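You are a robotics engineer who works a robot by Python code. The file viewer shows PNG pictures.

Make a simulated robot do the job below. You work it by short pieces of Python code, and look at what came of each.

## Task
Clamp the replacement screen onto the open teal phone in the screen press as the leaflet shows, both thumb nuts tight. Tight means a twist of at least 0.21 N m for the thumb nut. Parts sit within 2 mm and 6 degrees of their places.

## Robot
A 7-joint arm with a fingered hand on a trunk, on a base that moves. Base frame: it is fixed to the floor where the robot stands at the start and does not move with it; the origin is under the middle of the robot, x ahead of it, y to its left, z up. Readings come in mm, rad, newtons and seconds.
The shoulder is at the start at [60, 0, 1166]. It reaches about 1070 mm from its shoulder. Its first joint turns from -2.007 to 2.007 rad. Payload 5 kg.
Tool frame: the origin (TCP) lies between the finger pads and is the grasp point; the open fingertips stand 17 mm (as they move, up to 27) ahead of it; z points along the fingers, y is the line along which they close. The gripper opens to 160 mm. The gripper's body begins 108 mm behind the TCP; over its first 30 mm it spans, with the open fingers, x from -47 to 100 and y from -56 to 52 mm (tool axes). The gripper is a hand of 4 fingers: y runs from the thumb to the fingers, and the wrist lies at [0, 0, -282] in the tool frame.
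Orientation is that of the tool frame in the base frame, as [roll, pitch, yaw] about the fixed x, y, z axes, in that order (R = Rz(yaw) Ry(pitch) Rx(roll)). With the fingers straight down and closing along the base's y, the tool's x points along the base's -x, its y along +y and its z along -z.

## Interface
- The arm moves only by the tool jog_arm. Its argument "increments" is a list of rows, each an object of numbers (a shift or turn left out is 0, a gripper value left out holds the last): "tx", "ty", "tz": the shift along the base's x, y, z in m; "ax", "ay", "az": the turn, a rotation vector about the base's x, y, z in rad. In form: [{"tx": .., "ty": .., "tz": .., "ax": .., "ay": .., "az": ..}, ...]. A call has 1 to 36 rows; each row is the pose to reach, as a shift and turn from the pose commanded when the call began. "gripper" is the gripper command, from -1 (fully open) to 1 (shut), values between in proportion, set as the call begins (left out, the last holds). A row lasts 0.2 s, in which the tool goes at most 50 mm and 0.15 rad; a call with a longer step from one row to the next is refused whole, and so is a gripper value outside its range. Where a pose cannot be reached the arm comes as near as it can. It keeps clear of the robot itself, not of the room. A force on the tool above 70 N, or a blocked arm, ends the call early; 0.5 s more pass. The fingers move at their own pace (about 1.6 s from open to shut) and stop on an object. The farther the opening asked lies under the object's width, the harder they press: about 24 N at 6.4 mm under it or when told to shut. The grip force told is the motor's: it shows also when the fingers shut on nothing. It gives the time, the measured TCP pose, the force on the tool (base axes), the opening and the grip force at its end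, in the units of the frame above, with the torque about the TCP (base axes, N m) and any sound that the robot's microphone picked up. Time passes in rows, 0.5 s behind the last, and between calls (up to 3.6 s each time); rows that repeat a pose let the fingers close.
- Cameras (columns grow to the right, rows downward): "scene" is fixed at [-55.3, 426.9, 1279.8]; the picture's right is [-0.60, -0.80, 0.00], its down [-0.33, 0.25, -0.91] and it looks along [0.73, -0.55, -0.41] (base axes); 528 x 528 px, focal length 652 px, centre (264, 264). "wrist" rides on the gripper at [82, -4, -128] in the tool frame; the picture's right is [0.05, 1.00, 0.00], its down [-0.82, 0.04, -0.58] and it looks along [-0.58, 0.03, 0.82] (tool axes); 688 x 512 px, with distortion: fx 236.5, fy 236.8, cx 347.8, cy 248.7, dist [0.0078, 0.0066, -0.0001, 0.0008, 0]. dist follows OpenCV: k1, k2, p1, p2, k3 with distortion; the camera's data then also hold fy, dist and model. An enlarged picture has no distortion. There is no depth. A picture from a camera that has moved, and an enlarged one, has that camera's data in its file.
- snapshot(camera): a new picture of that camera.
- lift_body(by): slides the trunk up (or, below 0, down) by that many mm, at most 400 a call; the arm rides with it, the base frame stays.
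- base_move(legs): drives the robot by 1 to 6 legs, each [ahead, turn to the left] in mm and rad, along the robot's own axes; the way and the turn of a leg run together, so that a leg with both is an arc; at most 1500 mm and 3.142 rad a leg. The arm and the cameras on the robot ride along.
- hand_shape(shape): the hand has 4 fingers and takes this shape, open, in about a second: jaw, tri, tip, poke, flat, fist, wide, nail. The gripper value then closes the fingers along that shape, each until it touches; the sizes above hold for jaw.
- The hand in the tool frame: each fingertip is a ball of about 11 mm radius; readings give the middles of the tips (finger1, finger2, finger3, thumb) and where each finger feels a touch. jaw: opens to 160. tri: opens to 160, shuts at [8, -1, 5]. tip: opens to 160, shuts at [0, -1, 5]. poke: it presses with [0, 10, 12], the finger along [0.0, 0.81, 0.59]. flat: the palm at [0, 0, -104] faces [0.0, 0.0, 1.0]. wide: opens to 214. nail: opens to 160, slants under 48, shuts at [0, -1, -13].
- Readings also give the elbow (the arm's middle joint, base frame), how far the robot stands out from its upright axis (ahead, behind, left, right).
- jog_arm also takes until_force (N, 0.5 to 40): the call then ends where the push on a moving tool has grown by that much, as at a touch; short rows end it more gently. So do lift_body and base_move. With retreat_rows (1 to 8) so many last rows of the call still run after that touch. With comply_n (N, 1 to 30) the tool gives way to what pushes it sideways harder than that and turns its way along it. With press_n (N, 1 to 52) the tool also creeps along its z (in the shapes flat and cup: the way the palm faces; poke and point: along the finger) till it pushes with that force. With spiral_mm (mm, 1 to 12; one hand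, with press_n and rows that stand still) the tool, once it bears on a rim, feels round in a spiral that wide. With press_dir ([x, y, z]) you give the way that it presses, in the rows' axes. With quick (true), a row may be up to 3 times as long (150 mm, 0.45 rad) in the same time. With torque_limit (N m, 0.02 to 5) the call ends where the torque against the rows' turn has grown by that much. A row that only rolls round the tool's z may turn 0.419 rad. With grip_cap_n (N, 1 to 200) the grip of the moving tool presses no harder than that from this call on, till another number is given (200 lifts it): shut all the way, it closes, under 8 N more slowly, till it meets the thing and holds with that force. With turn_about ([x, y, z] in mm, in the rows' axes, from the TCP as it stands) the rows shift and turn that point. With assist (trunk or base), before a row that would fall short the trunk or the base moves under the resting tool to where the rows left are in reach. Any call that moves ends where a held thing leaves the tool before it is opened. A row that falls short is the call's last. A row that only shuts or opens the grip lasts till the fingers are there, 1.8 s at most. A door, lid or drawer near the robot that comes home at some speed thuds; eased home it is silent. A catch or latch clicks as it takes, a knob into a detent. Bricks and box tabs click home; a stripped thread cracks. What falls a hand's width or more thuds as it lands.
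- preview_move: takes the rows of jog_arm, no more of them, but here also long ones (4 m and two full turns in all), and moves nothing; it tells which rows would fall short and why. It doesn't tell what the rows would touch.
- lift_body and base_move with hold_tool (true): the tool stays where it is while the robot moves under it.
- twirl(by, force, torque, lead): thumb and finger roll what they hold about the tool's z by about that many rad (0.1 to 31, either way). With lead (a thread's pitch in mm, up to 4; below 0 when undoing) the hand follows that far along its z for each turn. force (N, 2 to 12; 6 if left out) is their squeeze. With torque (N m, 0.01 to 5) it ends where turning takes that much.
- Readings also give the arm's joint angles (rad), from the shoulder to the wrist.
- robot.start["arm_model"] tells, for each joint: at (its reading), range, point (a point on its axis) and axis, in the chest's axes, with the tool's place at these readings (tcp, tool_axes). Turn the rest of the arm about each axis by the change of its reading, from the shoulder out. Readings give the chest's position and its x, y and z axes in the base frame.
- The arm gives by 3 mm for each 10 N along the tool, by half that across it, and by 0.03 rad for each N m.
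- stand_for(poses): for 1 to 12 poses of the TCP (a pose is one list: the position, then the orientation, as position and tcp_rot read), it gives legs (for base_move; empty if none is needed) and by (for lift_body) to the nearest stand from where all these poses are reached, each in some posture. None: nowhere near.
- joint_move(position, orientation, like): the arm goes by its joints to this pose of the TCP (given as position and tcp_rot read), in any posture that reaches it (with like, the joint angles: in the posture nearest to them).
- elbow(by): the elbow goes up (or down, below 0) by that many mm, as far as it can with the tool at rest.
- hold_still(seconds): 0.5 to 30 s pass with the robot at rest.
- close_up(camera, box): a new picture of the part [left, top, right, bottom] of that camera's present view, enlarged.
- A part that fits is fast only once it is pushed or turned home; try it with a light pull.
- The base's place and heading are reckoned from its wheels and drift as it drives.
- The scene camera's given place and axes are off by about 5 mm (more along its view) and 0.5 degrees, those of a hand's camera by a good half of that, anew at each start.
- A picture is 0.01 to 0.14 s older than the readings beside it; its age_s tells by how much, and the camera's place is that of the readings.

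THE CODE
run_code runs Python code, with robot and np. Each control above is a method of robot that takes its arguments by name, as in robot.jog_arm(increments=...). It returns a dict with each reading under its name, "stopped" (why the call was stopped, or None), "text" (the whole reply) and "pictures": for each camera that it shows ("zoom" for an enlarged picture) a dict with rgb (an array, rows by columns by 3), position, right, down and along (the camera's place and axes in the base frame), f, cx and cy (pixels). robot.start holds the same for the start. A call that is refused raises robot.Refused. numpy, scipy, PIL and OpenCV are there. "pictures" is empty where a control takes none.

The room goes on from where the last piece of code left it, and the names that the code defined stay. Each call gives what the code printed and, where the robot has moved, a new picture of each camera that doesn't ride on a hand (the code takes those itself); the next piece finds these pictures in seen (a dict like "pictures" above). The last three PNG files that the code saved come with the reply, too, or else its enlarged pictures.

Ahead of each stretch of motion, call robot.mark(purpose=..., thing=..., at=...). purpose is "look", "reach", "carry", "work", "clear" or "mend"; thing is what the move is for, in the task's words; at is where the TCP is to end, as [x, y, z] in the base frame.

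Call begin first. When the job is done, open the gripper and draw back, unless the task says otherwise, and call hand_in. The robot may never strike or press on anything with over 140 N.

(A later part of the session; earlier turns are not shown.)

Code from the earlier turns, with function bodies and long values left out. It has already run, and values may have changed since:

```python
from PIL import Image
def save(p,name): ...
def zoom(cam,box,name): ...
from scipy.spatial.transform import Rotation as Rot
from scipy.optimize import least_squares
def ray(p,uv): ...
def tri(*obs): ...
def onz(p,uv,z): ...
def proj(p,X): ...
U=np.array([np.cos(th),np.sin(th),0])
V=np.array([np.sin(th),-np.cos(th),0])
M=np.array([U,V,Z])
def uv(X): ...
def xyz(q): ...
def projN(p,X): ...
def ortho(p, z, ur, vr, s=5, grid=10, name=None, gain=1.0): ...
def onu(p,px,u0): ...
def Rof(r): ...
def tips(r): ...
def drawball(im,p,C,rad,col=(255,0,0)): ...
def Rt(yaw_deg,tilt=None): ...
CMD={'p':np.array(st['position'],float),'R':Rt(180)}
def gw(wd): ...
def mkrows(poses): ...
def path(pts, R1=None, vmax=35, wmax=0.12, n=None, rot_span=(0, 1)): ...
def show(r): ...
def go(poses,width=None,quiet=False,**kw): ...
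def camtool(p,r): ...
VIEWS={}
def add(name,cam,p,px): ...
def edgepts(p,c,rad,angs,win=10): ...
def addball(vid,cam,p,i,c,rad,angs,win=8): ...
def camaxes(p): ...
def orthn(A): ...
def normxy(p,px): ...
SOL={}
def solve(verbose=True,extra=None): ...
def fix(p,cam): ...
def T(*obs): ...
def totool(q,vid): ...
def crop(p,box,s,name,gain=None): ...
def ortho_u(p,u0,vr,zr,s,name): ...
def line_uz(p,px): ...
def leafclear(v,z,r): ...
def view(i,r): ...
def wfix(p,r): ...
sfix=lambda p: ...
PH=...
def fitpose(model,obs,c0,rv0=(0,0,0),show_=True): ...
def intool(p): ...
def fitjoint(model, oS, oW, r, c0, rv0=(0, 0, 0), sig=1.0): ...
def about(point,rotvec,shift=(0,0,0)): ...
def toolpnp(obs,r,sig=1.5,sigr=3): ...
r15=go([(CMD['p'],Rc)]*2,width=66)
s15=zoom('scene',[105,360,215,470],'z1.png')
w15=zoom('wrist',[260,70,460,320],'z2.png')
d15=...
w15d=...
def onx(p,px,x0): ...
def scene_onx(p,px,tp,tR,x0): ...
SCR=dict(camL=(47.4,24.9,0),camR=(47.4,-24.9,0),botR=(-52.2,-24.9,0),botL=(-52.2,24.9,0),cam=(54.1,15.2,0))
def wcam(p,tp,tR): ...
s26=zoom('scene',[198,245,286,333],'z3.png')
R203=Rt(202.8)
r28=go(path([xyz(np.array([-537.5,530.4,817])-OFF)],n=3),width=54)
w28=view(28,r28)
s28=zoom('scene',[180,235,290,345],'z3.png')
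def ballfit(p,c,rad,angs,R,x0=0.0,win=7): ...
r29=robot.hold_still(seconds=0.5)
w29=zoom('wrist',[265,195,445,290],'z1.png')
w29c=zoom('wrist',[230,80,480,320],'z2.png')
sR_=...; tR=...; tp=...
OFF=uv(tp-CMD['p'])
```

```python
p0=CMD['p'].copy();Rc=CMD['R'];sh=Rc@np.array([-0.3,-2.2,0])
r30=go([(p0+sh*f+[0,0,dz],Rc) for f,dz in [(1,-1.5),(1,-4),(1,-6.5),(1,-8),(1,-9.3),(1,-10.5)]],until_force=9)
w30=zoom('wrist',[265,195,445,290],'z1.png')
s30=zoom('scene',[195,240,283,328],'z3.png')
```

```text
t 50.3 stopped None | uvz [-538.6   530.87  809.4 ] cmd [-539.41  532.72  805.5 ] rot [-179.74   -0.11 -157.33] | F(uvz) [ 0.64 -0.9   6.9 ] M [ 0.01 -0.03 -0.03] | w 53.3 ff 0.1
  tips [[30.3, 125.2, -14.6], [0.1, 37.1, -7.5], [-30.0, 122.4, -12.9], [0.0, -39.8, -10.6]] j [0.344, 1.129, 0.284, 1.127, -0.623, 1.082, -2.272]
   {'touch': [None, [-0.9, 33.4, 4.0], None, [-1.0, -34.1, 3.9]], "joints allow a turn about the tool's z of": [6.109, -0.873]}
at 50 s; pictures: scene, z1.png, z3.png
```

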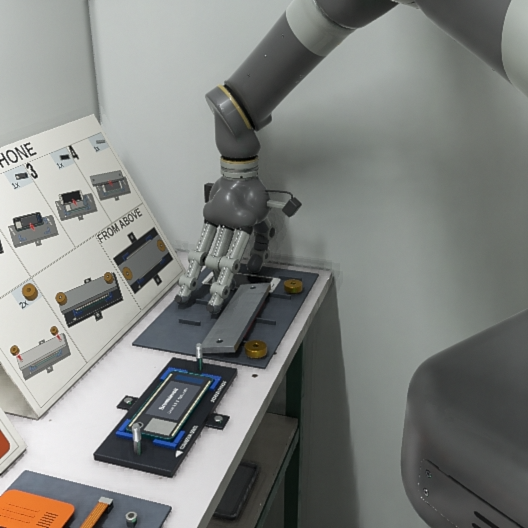

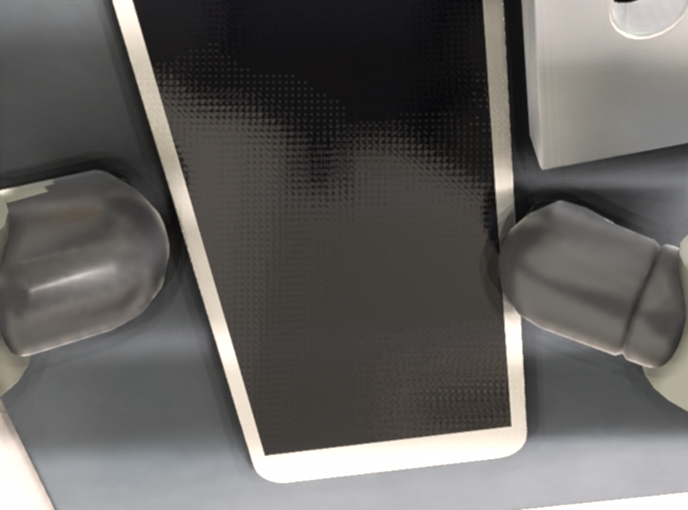

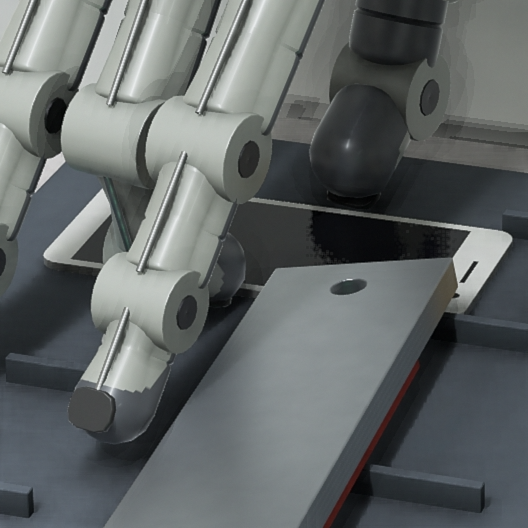

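```python
p0=CMD['p'].copy();Rc=CMD['R']
r31=go([(p0+[0,0,dz],Rc) for dz in (-0.8,-1.3,-1.3,-1.3,-1.3)],width=30,grip_cap_n=7)
w31=zoom('wrist',[265,195,445,290],'z1.png')
w31c=zoom('wrist',[230,80,480,320],'z2.png')
s31=zoom('scene',[195,240,283,328],'z3.png')
```

```text
t 52.0 stopped None | uvz [-535.56  532.29  806.4 ] cmd [-539.41  532.72  804.2 ] rot [ 179.16   -0.17 -157.22] | F(uvz) [2.8  1.24 5.  ] M [-0.13  0.58 -0.04] | w 50.3 ff 4.8
  tips [[30.1, 111.9, -6.5], [0.5, 33.5, -10.7], [-29.7, 112.8, -6.3], [0.0, -36.2, -12.2]] j [0.351, 1.141, 0.295, 1.115, -0.616, 1.098, -2.292]
   {'mean force': [-1.4, 2.02, 4.94], 'touch': [[29.2, 111.5, 3.4], [-3.4, 28.9, 0.4], [-30.2, 112.6, 3.5], [4.4, -30.9, -1.1]], "joints allow a turn about the tool's z of": [6.109, -0.873]}
at 52 s; pictures: scene, z1.png, z2.png, z3.png
```

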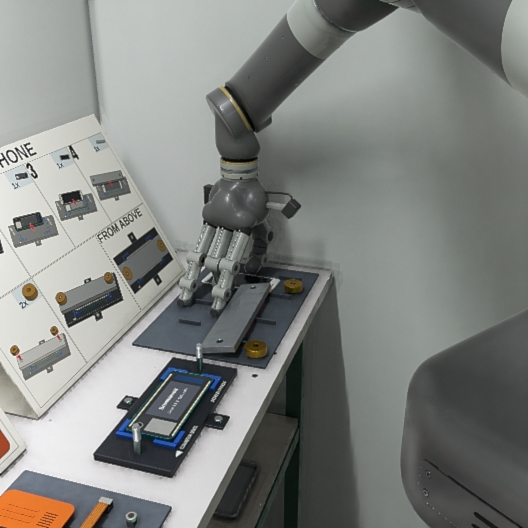

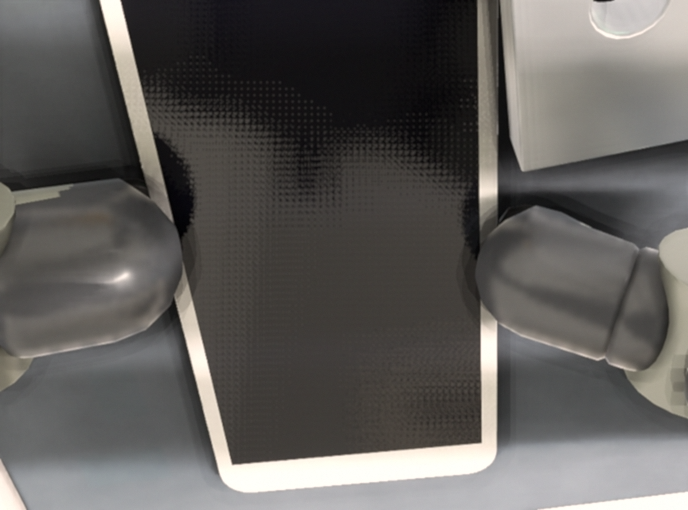

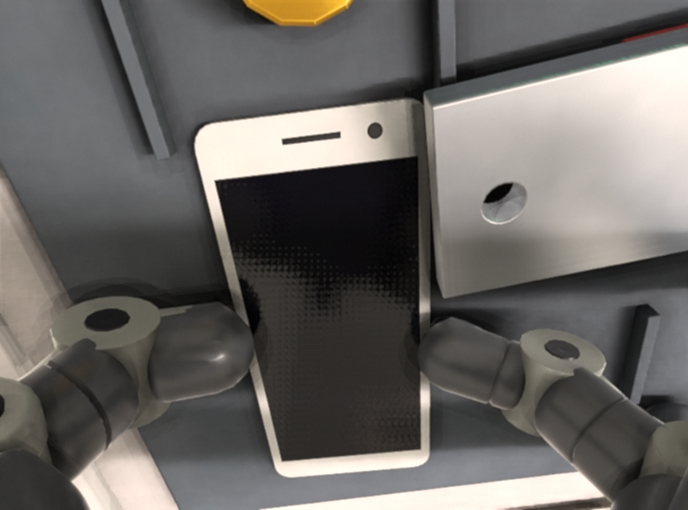

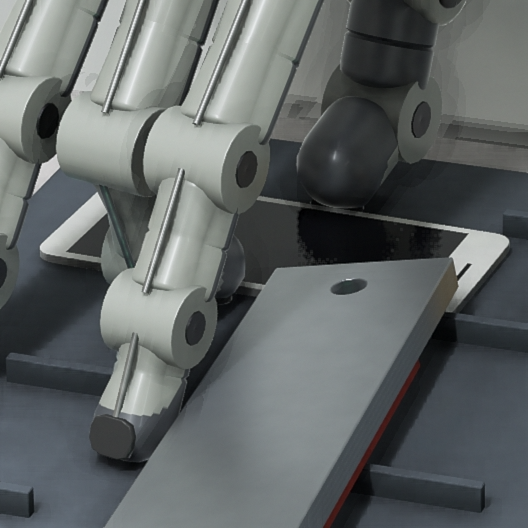

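```python
sc_,sR_,tp,tR=fitjoint(SCR,[(s31,dict(camR=(471,233)))],[(w31c,dict(camL=(417,156),camR=(215.5,180),cam=(375,130))),(w31,dict(botR=(232.5,464),botL=(481,443)))],r31,(-540,530,807),(0,0,np.pi/2))
print('screen axes in tool',tR.T@sR_@U,tR.T@sR_@V)
for q in [(53,27.8,0),(30,27.8,0),(10,27.8,0),(0,-27.8,0),(-60.5,27.8,0),(-60.5,-27.8,0)]: print(q,uv(sc_+sR_@(np.array(q,float)@M)))
for y in (28,-29): print(tR.T@(sc_+sR_@(y*V)-tp))
print('tips',np.array([uv(tp+tR@np.array(t)) for t in r31['fingertips']]))
```

```text
centre [-537.76  530.18  807.57] a [0.0479, -0.9988, -0.0041] b [0.9988, 0.0479, 0.0068] rms 0.58
tool [-536.51  530.7   806.92] d [-0.95 -1.6   0.52] [ 0.1  -0.05  0.  ] obj in tool [ 0.23 -1.33 -0.67]
screen axes in tool [ 0.99 -0.17  0.  ] [0.17 0.99 0.01]
(53, 27.8, 0) [-507.45  478.58  807.54]
(30, 27.8, 0) [-508.56  501.55  807.64]
(10, 27.8, 0) [-509.51  521.53  807.72]
(0, -27.8, 0) [-565.53  528.85  807.38]
(-60.5, 27.8, 0) [-512.89  591.95  808.01]
(-60.5, -27.8, 0) [-568.43  589.28  807.63]
[ 4.98 26.27 -0.44]
[ -4.69 -29.9   -0.9 ]
tips [[-420.85  525.57  815.14]
 [-503.86  537.47  818.11]
 [-432.93  584.14  814.77]
 [-572.02  522.85  818.59]]
at 52 s; pictures: none, as the robot has not moved
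```

```python
robot.mark(purpose='carry',thing='replacement screen',at=[float(x) for x in xyz([-188,492.5,818])])
p0=CMD['p'].copy();Rc=CMD['R']
r32=go([(p0+xyz(d),Rc) for d in [(0,0,1.5),(-0.5,0,3),(-2,1,4.5),(-4,2,6),(-5,2.5,9),(-5,2.5,14)]])
w32=zoom('wrist',[265,195,445,290],'z1.png')
w32c=zoom('wrist',[230,80,480,320],'z2.png')
s32=zoom('scene',[195,235,283,323],'z3.png')
```

```text
t 53.7 stopped None | uvz [-543.77  534.2   818.  ] cmd [-544.41  535.22  818.2 ] rot [-179.97   -0.06 -157.45] | F(uvz) [-0.42  0.07  0.1 ] M [-0.01  0.01  0.02] | w 50.3 ff 5.4
  tips [[30.2, 105.6, -1.7], [0.5, 33.5, -10.7], [-30.6, 107.2, -0.9], [0.0, -36.2, -12.2]] j [0.34, 1.127, 0.286, 1.1, -0.627, 1.119, -2.295]
   {'touch': [None, [-2.2, 27.7, -0.2], None, [4.3, -29.6, -0.6]], "joints allow a turn about the tool's z of": [6.109, -0.873]}
at 54 s; pictures: scene, z1.png, z2.png, z3.png
```

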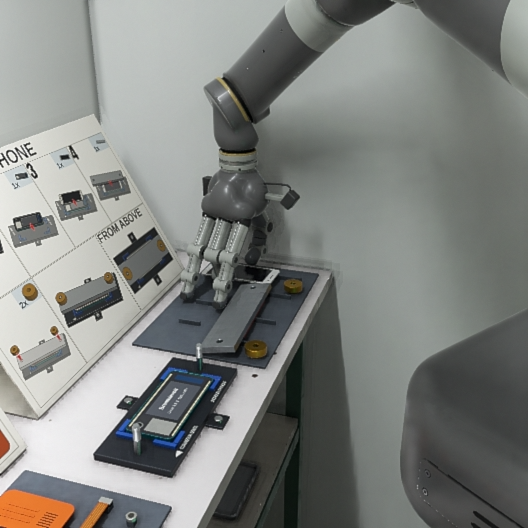

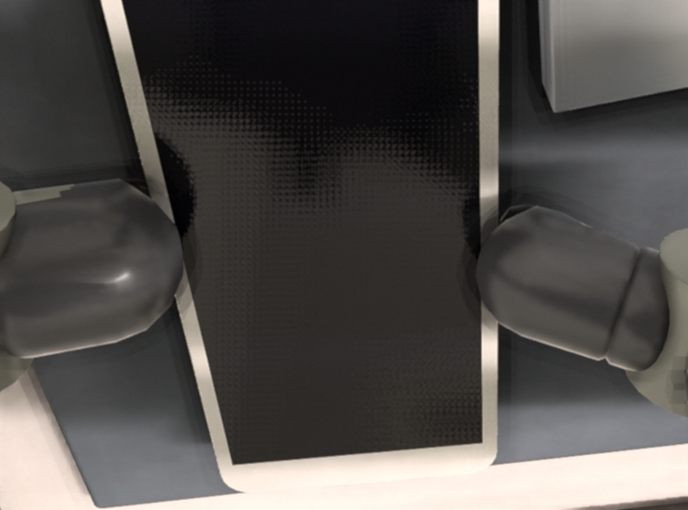

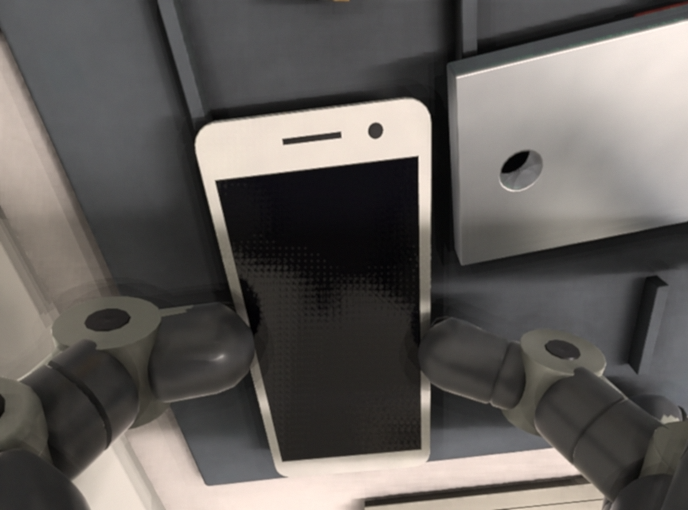

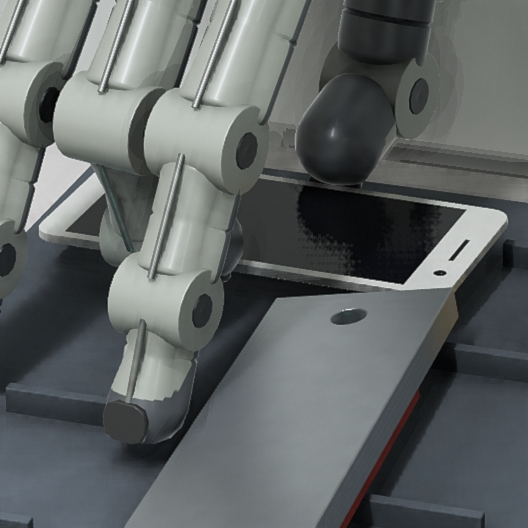

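```python
sin_=tR.T@(sc_-tp);sRin=tR.T@sR_
Rplace=Rt(115.6)
tgt=xyz([-188,492.4,836])-Rplace@sin_
pp=path([xyz([-543,535,880]),xyz([-480,510,905]),xyz([-300,495,915]),tgt+[0,0,80],tgt+[0,0,60],tgt],Rplace,vmax=24,wmax=0.11,rot_span=(0.15,0.8))
print(len(pp),[ (uv(p).round(0).tolist(),round(np.degrees(Rot.from_matrix(R).as_euler('xyz')[2]))) for p,R in pp])
r33=go(pp)
w33=view(33,r33);VIEWS.pop(33)
w33a=zoom('wrist',[260,60,460,210],'z1.png')
w33b=zoom('wrist',[260,205,440,340],'z2.png')
s33=zoom('scene',[105,340,235,470],'z3.png')
```

```text
29 [([-544.0, 535.0, 820.0], -157), ([-544.0, 535.0, 824.0], -157), ([-543.0, 535.0, 831.0], -157), ([-540.0, 534.0, 840.0], -157), ([-533.0, 532.0, 850.0], -157), ([-523.0, 529.0, 861.0], -159), ([-508.0, 526.0, 870.0], -162), ([-490.0, 523.0, 878.0], -166), ([-471.0, 519.0, 885.0], -171), ([-452.0, 516.0, 890.0], -178), ([-432.0, 514.0, 894.0], 176), ([-413.0, 511.0, 897.0], 170), ([-393.0, 509.0, 900.0], 164), ([-373.0, 507.0, 902.0], 158), ([-353.0, 505.0, 904.0], 152), ([-333.0, 503.0, 905.0], 145), ([-313.0, 501.0, 905.0], 139), ([-293.0, 499.0, 905.0], 133), ([-273.0, 498.0, 905.0], 127), ([-253.0, 497.0, 903.0], 122), ([-233.0, 495.0, 899.0], 119), ([-214.0, 495.0, 893.0], 117), ([-199.0, 494.0, 883.0], 116), ([-192.0, 494.0, 870.0], 116), ([-189.0, 494.0, 858.0], 116), ([-189.0, 494.0, 848.0], 116), ([-188.0, 494.0, 841.0], 116), ([-188.0, 494.0, 837.0], 116), ([-188.0, 494.0, 835.0], 116)]
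t 60.0 stopped None | uvz [-186.79  491.9   837.1 ] cmd [-188.45  493.67  835.33] rot [-179.85   -0.29  115.51] | F(uvz) [-0.06 -0.78  0.4 ] M [-0.01 -0.02  0.03] | w 50.3 ff 4.9
  tips [[30.2, 105.6, -1.7], [0.5, 33.5, -10.7], [-30.6, 107.2, -0.9], [0.3, -36.4, -11.5]] j [-0.264, 0.635, 0.024, 2.053, -0.161, 0.529, -0.274]
   {'touch': [None, [-4.0, 28.2, -1.0], None, [4.0, -29.9, -0.8]], "joints allow a turn about the tool's z of": [4.712, -3.491]}
at 60 s; pictures: scene, z1.png, z2.png, z3.png
```

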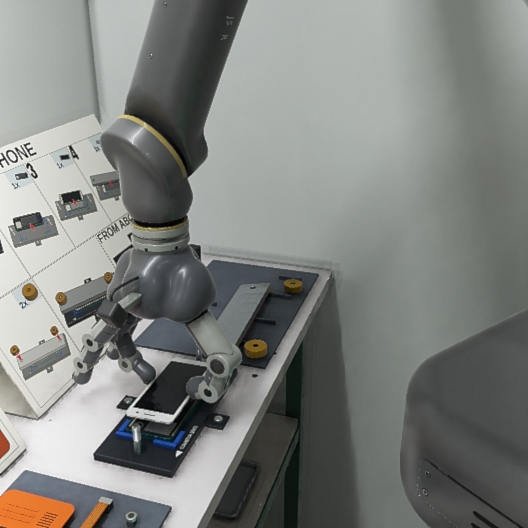

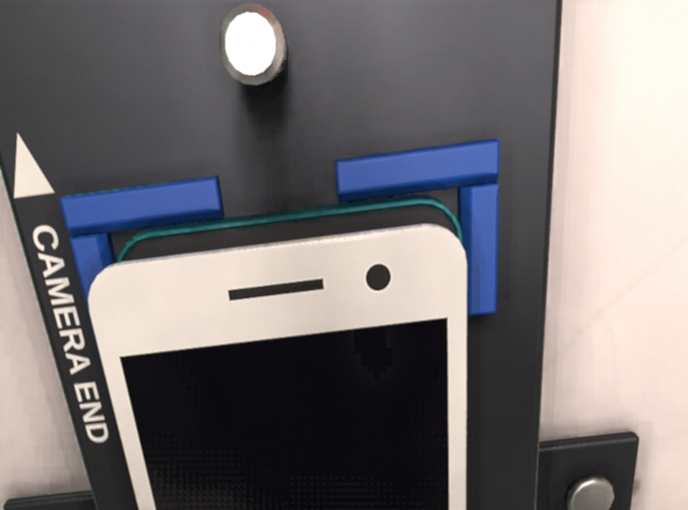

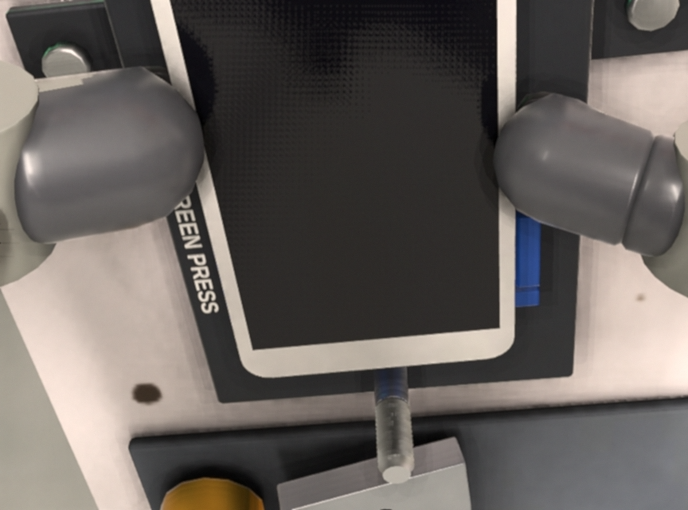

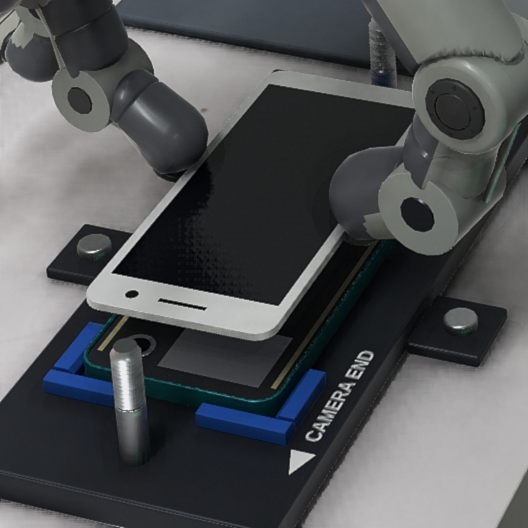

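```python
tp,tR=toolpnp([(w33a,dict(studA_top=(250,44),arrowtip=(18,133),arrow_near=(14,197),arrow_far=(53,194),brA_n_in=(218,177),brA_n_out=(61,198),brA_f_out=(498,140))),(w33b,dict(studB_top=(397,474),spot=(147,393.5),screw2=(654,10)))],r33)
dS33=dict(camL=(111,273),camR=(278,306),botL=(269,84),cam=(132,294))
dWa=dict(camR=(121,357),camL=(447,318.5),cam=(378,277));dWb=dict(botR=(252,350),botL=(499,328))
sc_,sR_=fitpose(SCR,[(sfix(s33),dS33),(wcam(w33a,tp,tR),dWa),(wcam(w33b,tp,tR),dWb)],(-188,492,836))
fitjoint(SCR,[(s33,dS33)],[(w33a,dWa),(w33b,dWb)],r33,(-188,492,836),sig=2)
c=uv(sc_);a=uv(sR_@U);b=uv(sR_@V);zf=lambda u,v:c[2]+(u-c[0])*a[2]+(v-c[1])*b[2]
i1=ortho(wcam(w33a,tp,tR),zf,(-170,-115),(455,530),10,5,gain=1.2);i2=ortho(wcam(w33b,tp,tR),zf,(-260,-205),(455,530),10,5,gain=1.2)
Image.fromarray(np.hstack([i1,i2])).save('o1.png')
tp13=SOL['tools'][12]
_,_,tp15,tR15=fitjoint(PH,[(s15,d15)],[(w15,w15d)],r15,(-188,493,815),sig=1.5)
i1=ortho(wcam(w15,tp15,tR15),815.7,(-170,-115),(455,530),10,5,gain=1.4);i2=ortho(wcam(w15,tp15,tR15),815.7,(-260,-205),(455,530),10,5,gain=1.4)
Image.fromarray(np.hstack([i1,i2])).save('o2.png')
i1=ortho(wcam(w33a,tp,tR),815.7,(-170,-115),(455,530),10,5,gain=1.4);Image.fromarray(i1).save('o3.png')
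```

```text
tool [-187.22  492.4   835.88] d [-0.43  0.49 -1.22] [-1.04 -0.8  -0.22] rms 0.98
centre [-186.73  491.3   837.07] a [1.0, 0.0028, 0.0043] b [-0.0027, 0.9999, -0.0149] rms 0.58
centre [-186.4   491.11  837.49] a [1.0, 0.0028, 0.0021] b [-0.0027, 0.9998, -0.0173] rms 0.44
tool [-186.79  492.2   836.59] d [ 0.    0.3  -0.51] [ 0.    0.28 -0.2 ] obj in tool [ 0.21 -1.15 -0.9 ]
centre [-187.99  492.43  814.52] a [1.0, 0.0024, 0.0011] b [-0.0024, 1.0, -0.0007] rms 0.62
tool [-187.88  491.95  828.76] d [-0.39 -0.07 -0.84] [ 0.22  0.28 -0.96] obj in tool [-0.1   0.41 14.25]
at 60 s; pictures: o1.png, o2.png, o3.png
```

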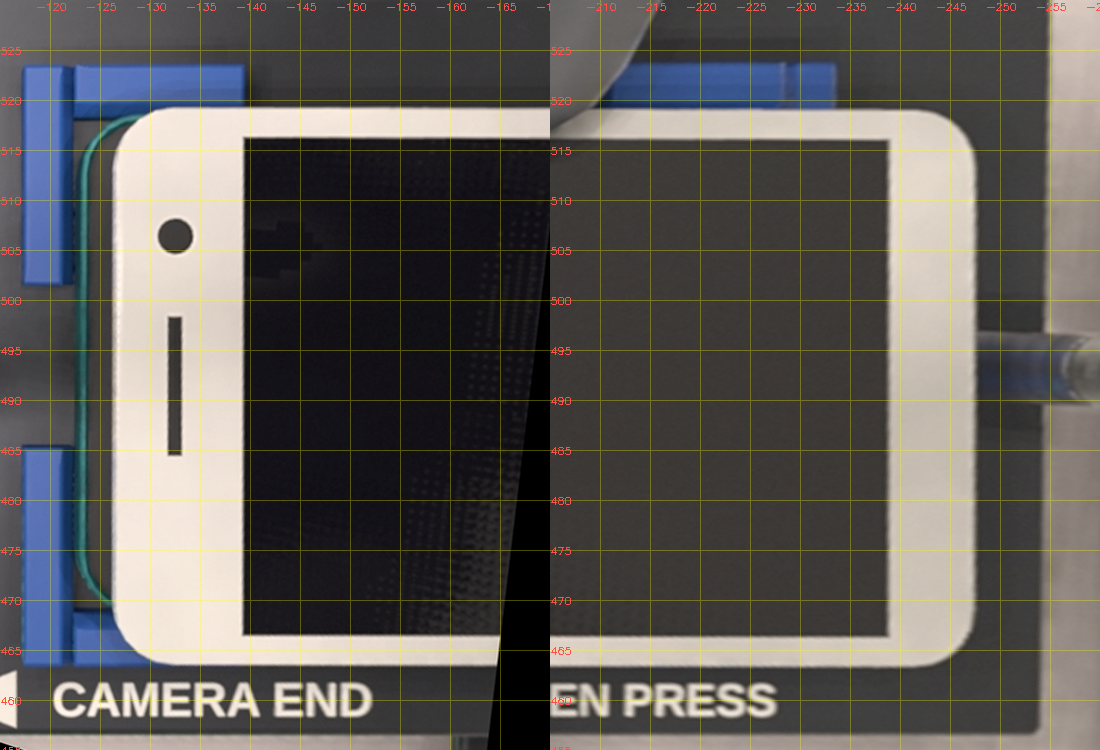

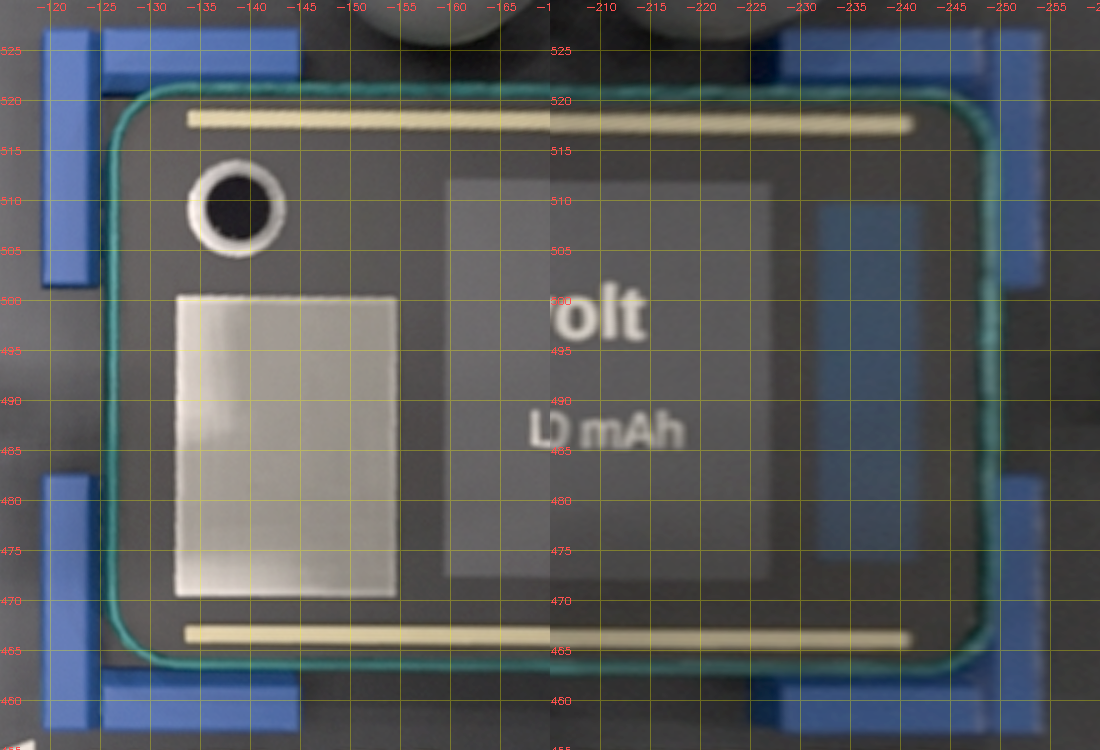

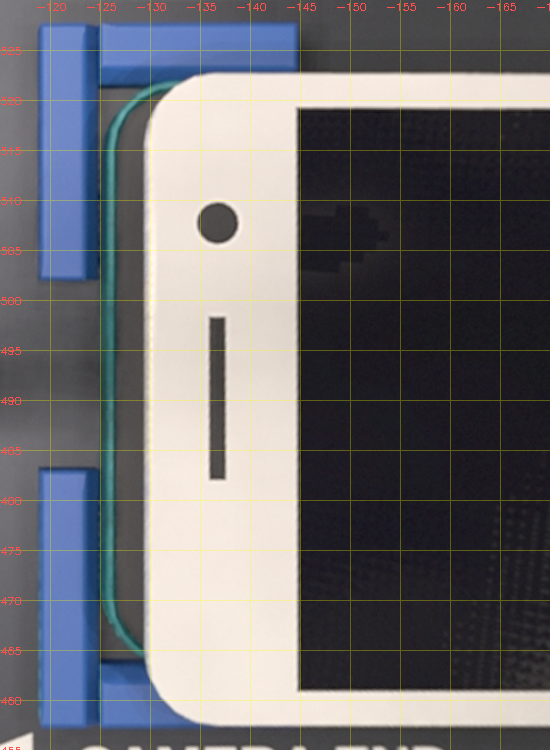

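```python
pc=CMD['p']+(sc_-tp);rv=-U*0.015+V*0.0
r34=go([about(pc,rv*f,(-0.9*f,1.3*f,dz)) for f,dz in ((0.5,-3),(1,-8),(1,-13),(1,-16))],until_force=3)
def look_screen():
    global wA,wB,sS
    wA=zoom('wrist',[260,60,460,210],'z1.png');wB=zoom('wrist',[260,205,440,340],'z2.png');sS=zoom('scene',[105,350,235,480],'z3.png')
look_screen()
```

```text
t 61.2 stopped None | uvz [-189.01  494.86  819.6 ] cmd [-189.35  494.99  819.35] rot [179.05  -0.06 115.51] | F(uvz) [-0.25  0.19  0.3 ] M [ 0.03 -0.03 -0.02] | w 50.3 ff 5.1
  tips [[30.2, 105.6, -1.7], [0.5, 33.5, -10.7], [-30.6, 107.2, -0.9], [0.3, -36.4, -11.5]] j [-0.26, 0.67, 0.024, 2.054, -0.147, 0.466, -0.258]
   {'touch': [None, [-2.9, 28.3, -0.2], None, [3.8, -30.1, -1.5]], "joints allow a turn about the tool's z of": [4.538, -3.491]}
at 61 s; pictures: scene, z1.png, z2.png, z3.png
```

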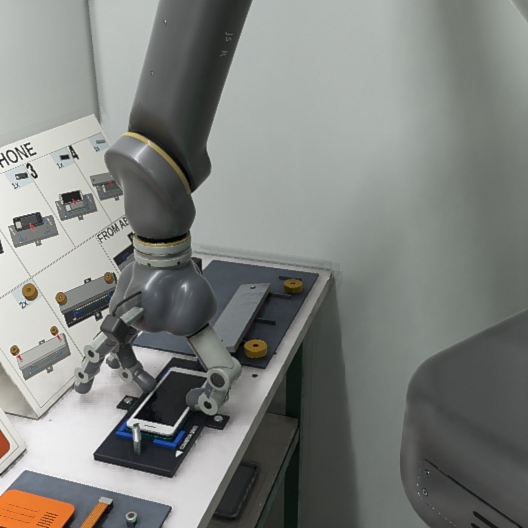

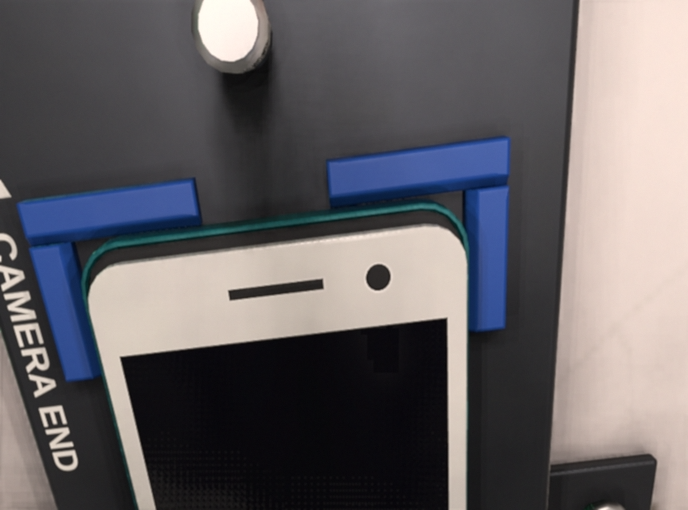

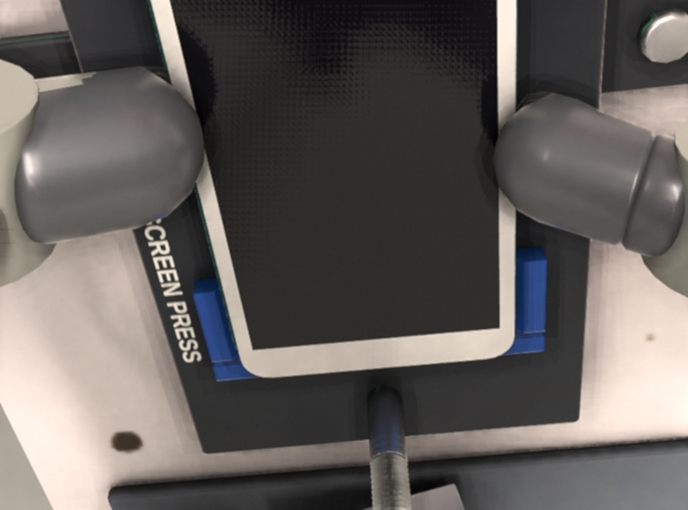

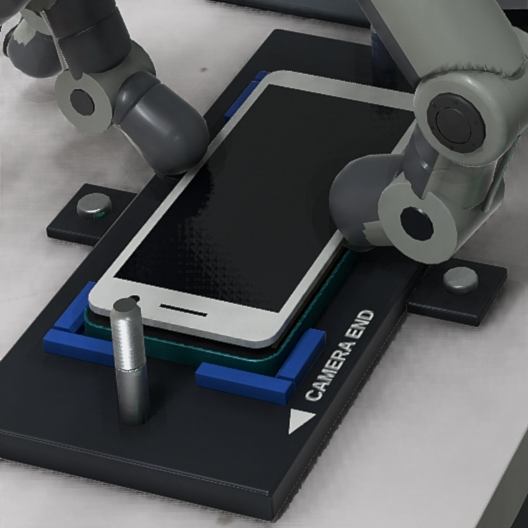

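```python
tp,tR=toolpnp([(wA,dict(studA_top=(228,30),brA_n_in=(195,178),brA_n_out=(18,202),brA_f_out=(509,137))),(wB,dict(spot=(126,441),screw2=(666,36)))],r34)
dS=dict(camL=(114,277),camR=(278,313),botL=(269,84))
sc_,sR_=fitpose(SCR,[(sfix(sS),dS),(wcam(wA,tp,tR),dWa),(wcam(wB,tp,tR),dWb)],(-188,492,820))
sc2,sR2,tp2,tR2=fitjoint(SCR,[(sS,dS)],[(wA,dWa),(wB,dWb)],r34,(-188,492,820),sig=2)
c=uv(sc_);a=uv(sR_@U);b=uv(sR_@V);zf=lambda u,v:c[2]+(u-c[0])*a[2]+(v-c[1])*b[2]
i1=ortho(wcam(wA,tp,tR),zf,(-160,-115),(455,530),12,5,gain=1.3);i2=ortho(wcam(wA,tp,tR),815.6,(-160,-115),(455,530),12,5,gain=1.5)
Image.fromarray(np.hstack([i1,i2])).save('o1.png')
sZ=zoom('scene',[115,390,203,478],'z1.png')
i1=ortho(sfix(sZ),zf,(-160,-115),(455,530),12,5,gain=1.3);i2=ortho(sfix(sZ),815.6,(-160,-115),(455,530),12,5,gain=1.5)
Image.fromarray(np.hstack([i1,i2])).save('o2.png')
```

```text
tool [-188.53  494.02  820.57] d [ 0.49 -0.85  0.97] [-1.01  0.48  1.07] rms 1.32
centre [-188.24  492.9   821.06] a [1.0, 0.0022, -0.0078] b [-0.0022, 1.0, -0.0024] rms 0.88
centre [-189.11  493.45  819.95] a [1.0, 0.003, -0.0048] b [-0.003, 1.0, 0.0002] rms 0.48
tool [-189.52  494.56  819.07] d [-0.5  -0.3  -0.53] [ 0.05  0.33 -0.23] obj in tool [ 0.21 -1.15 -0.9 ]
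at 61 s; pictures: o1.png, z1.png, o2.png
```

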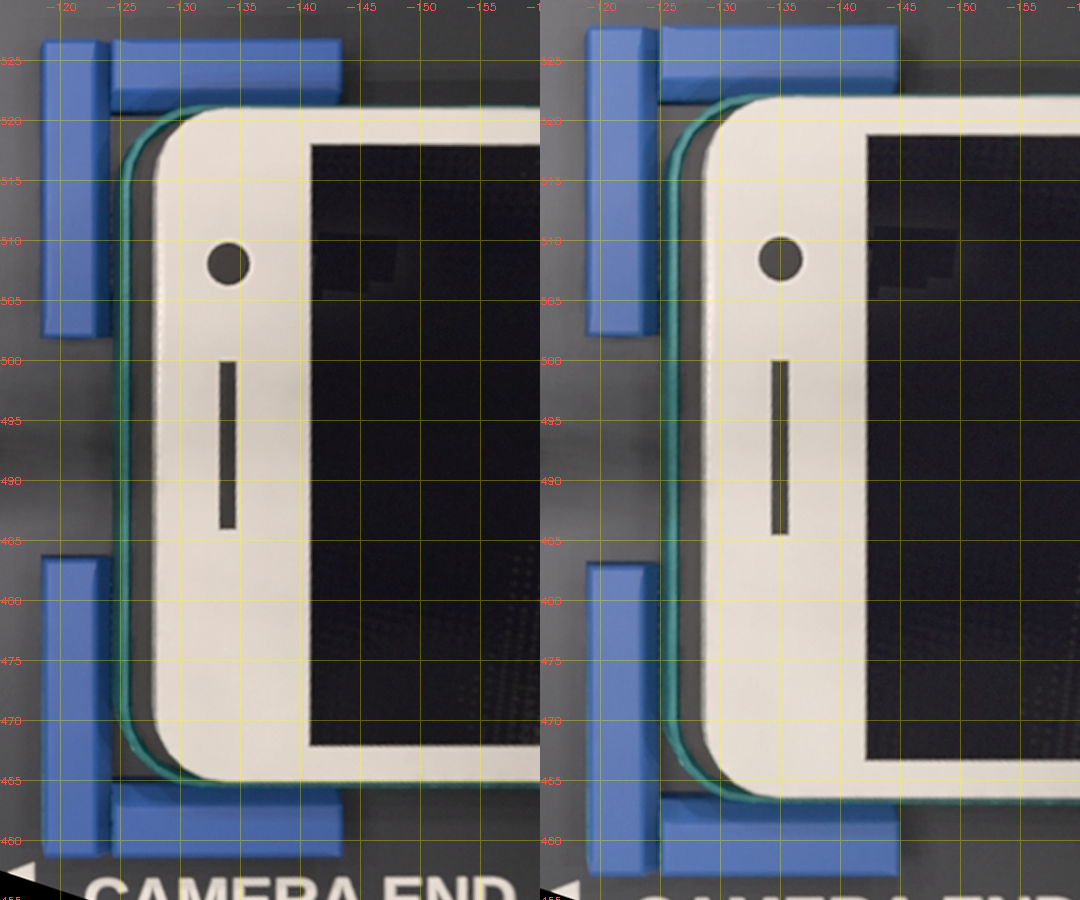

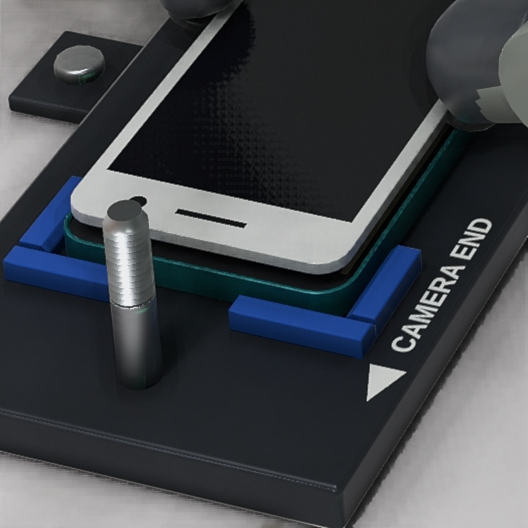

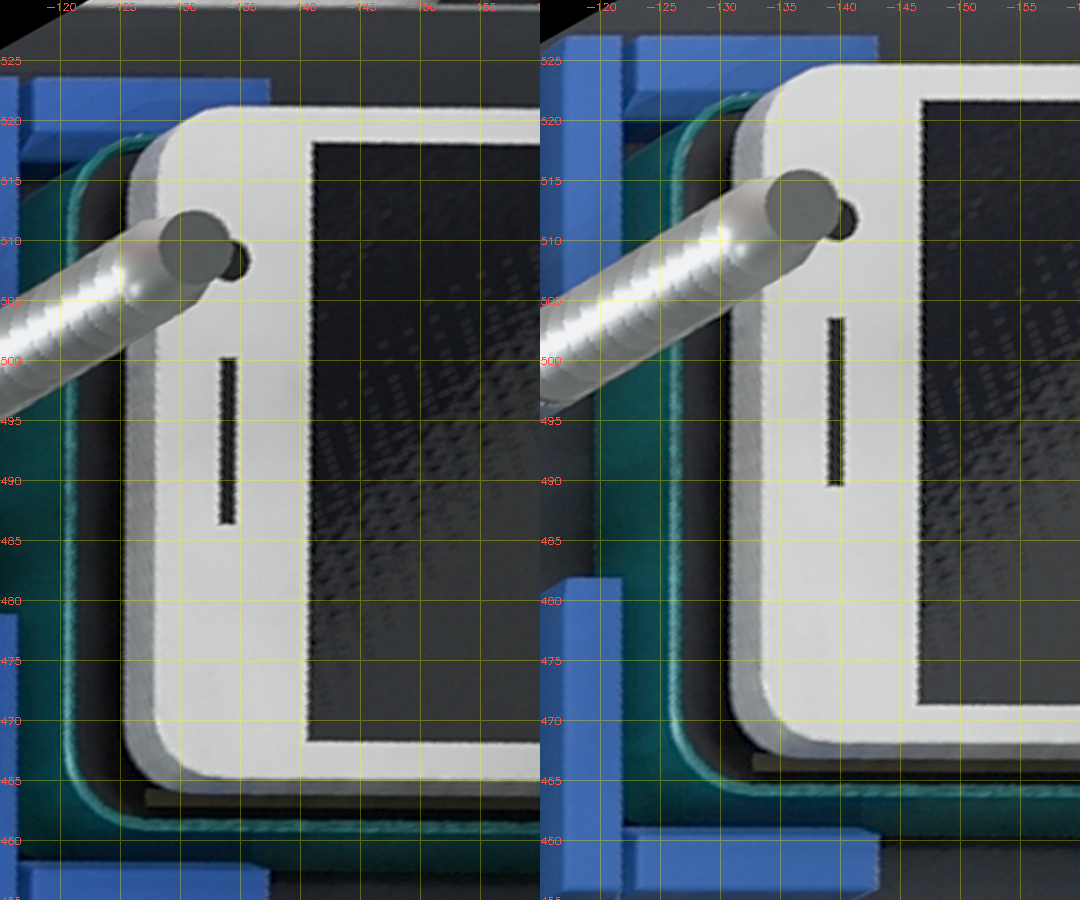

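```python
pc=CMD['p']+(sc_-tp);rv=V*0.004   # raises the camera end a little
print(uv(Rot.from_rotvec(rv).apply(U)))
if uv(Rot.from_rotvec(rv).apply(U))[2]<0: rv=-rv
r35=go([about(pc,rv,(1.0,-0.2,dz)) for dz in (-0.3,-1.5,-3,-4.2)],until_force=2.5)
look_screen();sZ=zoom('scene',[115,390,203,478],'z3.png')
```

```text
[ 1. -0.  0.]
t 62.6 stopped stopped in row 4: the force on the tool changed by as much as was asked; the commanded pose now lies on the row's line, as far along as the tool got | uvz [-186.78  492.4   818.2 ] cmd [-186.78  492.4   818.2 ] rot [179.39  -0.46 115.45] | F(uvz) [ 0.29 -0.41  1.  ] M [-0.01  0.03  0.03] | w 50.2 ff 4.9
  tips [[30.2, 105.6, -1.7], [0.5, 33.5, -10.7], [-30.6, 107.2, -0.9], [0.3, -36.4, -11.5]] j [-0.25, 0.675, 0.033, 2.053, -0.143, 0.469, -0.265]
   {'touch': [None, [-1.8, 28.0, 0.1], None, [3.0, -28.9, -1.3]], "joints allow a turn about the tool's z of": [4.538, -3.491], 'stopped in row 4': "the force on the tool changed by as much as was asked; the commanded pose now lies on the row's line, as far along as the tool got"}
at 63 s; pictures: scene, z1.png, z2.png, z3.png
```

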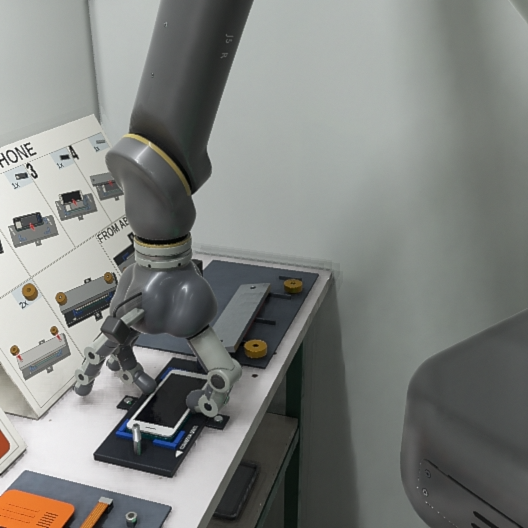

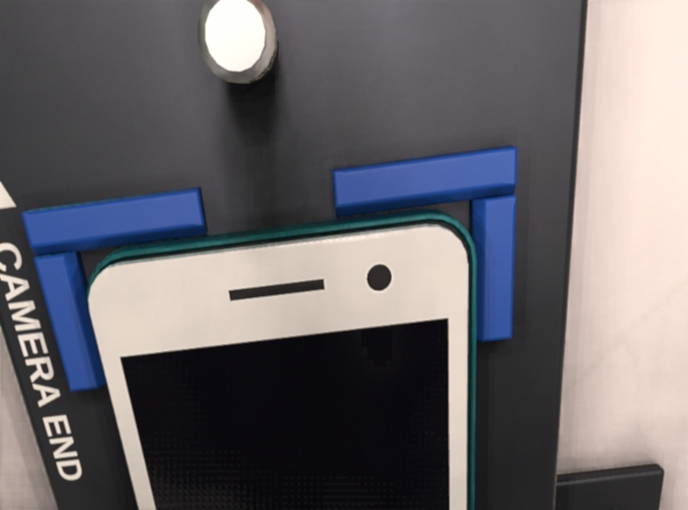

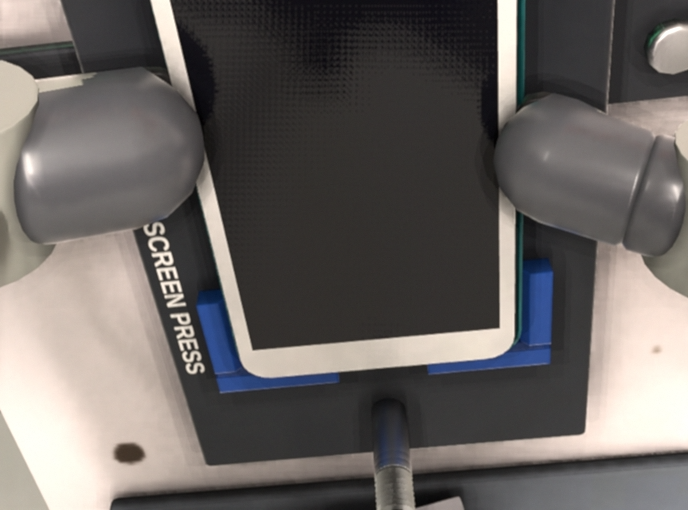

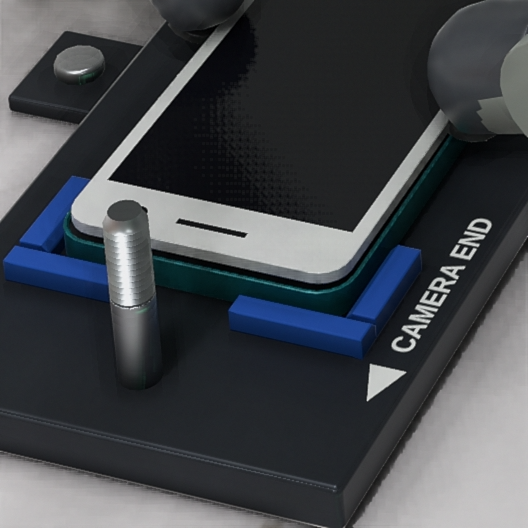

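```python
tp,tR=toolpnp([(wA,dict(studA_top=(236,38),brA_n_in=(201,188),brA_n_out=(22,212),brA_f_out=(515,146))),(wB,dict(spot=(129,453)))],r35)
dS=dict(camL=(107,181),camR=(353,233))
sc_,sR_=fitpose(SCR,[(sfix(sZ),dS),(wcam(wA,tp,tR),dWa),(wcam(wB,tp,tR),dWb)],(-188,492,820))
c=uv(sc_);a=uv(sR_@U);b=uv(sR_@V);zf=lambda u,v:c[2]+(u-c[0])*a[2]+(v-c[1])*b[2]
i1=ortho(wcam(wA,tp,tR),zf,(-160,-115),(455,530),12,5,gain=1.3);i2=ortho(wcam(wA,tp,tR),815.6,(-160,-115),(455,530),12,5,gain=1.5)
Image.fromarray(np.hstack([i1,i2])).save('o1.png')
i1=ortho(sfix(sZ),zf,(-160,-115),(455,530),12,5,gain=1.3);i2=ortho(sfix(sZ),815.6,(-160,-115),(455,530),12,5,gain=1.5)
Image.fromarray(np.hstack([i1,i2])).save('o2.png')
sY=zoom('scene',[150,360,238,448],'z1.png')
```

```text
tool [-187.43  493.19  818.16] d [-0.65  0.79 -0.04] [-2.22  1.72  0.87] rms 1.1
centre [-187.    492.13  819.05] a [1.0, 0.0033, 0.0033] b [-0.0033, 1.0, -0.0036] rms 0.74
at 63 s; pictures: o1.png, o2.png, z1.png
```

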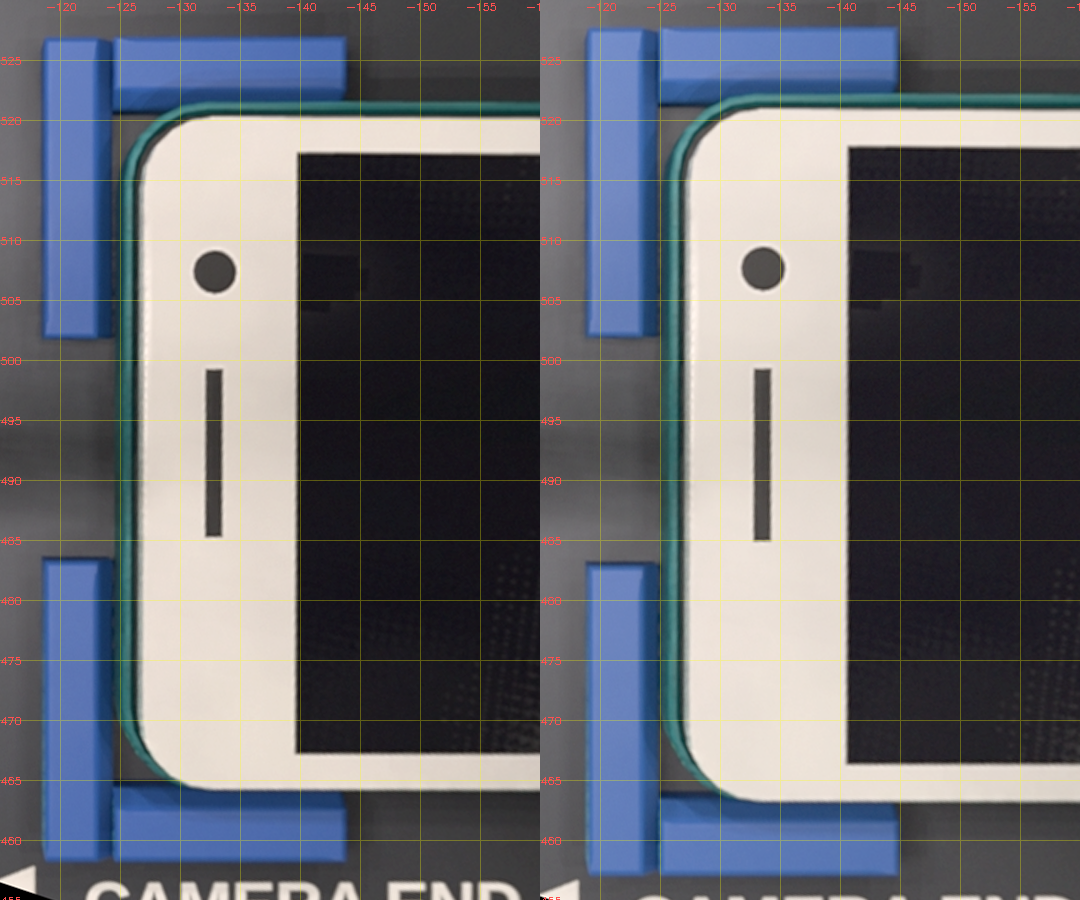

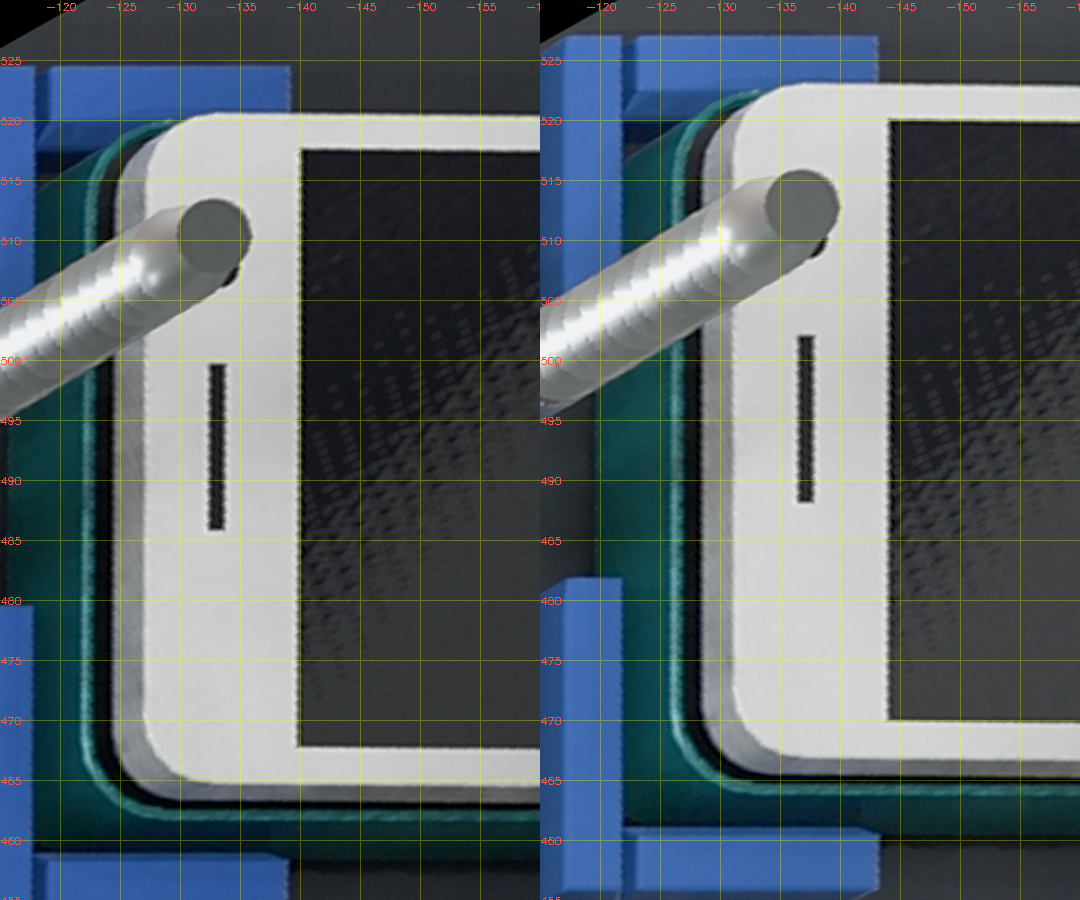

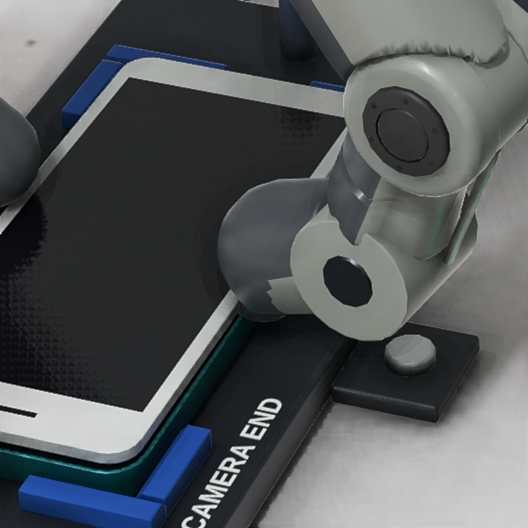

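```python
p0=CMD['p'].copy();Rc=CMD['R']
r36=go([(p0+xyz([0,0.5,0.2]),Rc)])
wA=zoom('wrist',[260,60,460,210],'z1.png');wB=zoom('wrist',[260,205,440,340],'z2.png');sZ=zoom('scene',[115,390,203,478],'z3.png')
```

```text
t 62.9 stopped None | uvz [-186.78  492.4   818.2 ] cmd [-186.78  492.9   818.4 ] rot [179.39  -0.46 115.45] | F(uvz) [-0.53  0.23  0.5 ] M [-0.01  0.   -0.06] | w 50.2 ff 5.5
  tips [[30.2, 105.6, -1.7], [0.5, 33.5, -10.7], [-30.6, 107.2, -0.9], [0.3, -36.4, -11.5]] j [-0.25, 0.675, 0.033, 2.053, -0.143, 0.469, -0.265]
   {'touch': [None, [-2.7, 27.7, 0.1], None, [2.9, -29.4, -0.2]], "joints allow a turn about the tool's z of": [4.538, -3.491]}
at 63 s; pictures: scene, z1.png, z2.png, z3.png
```

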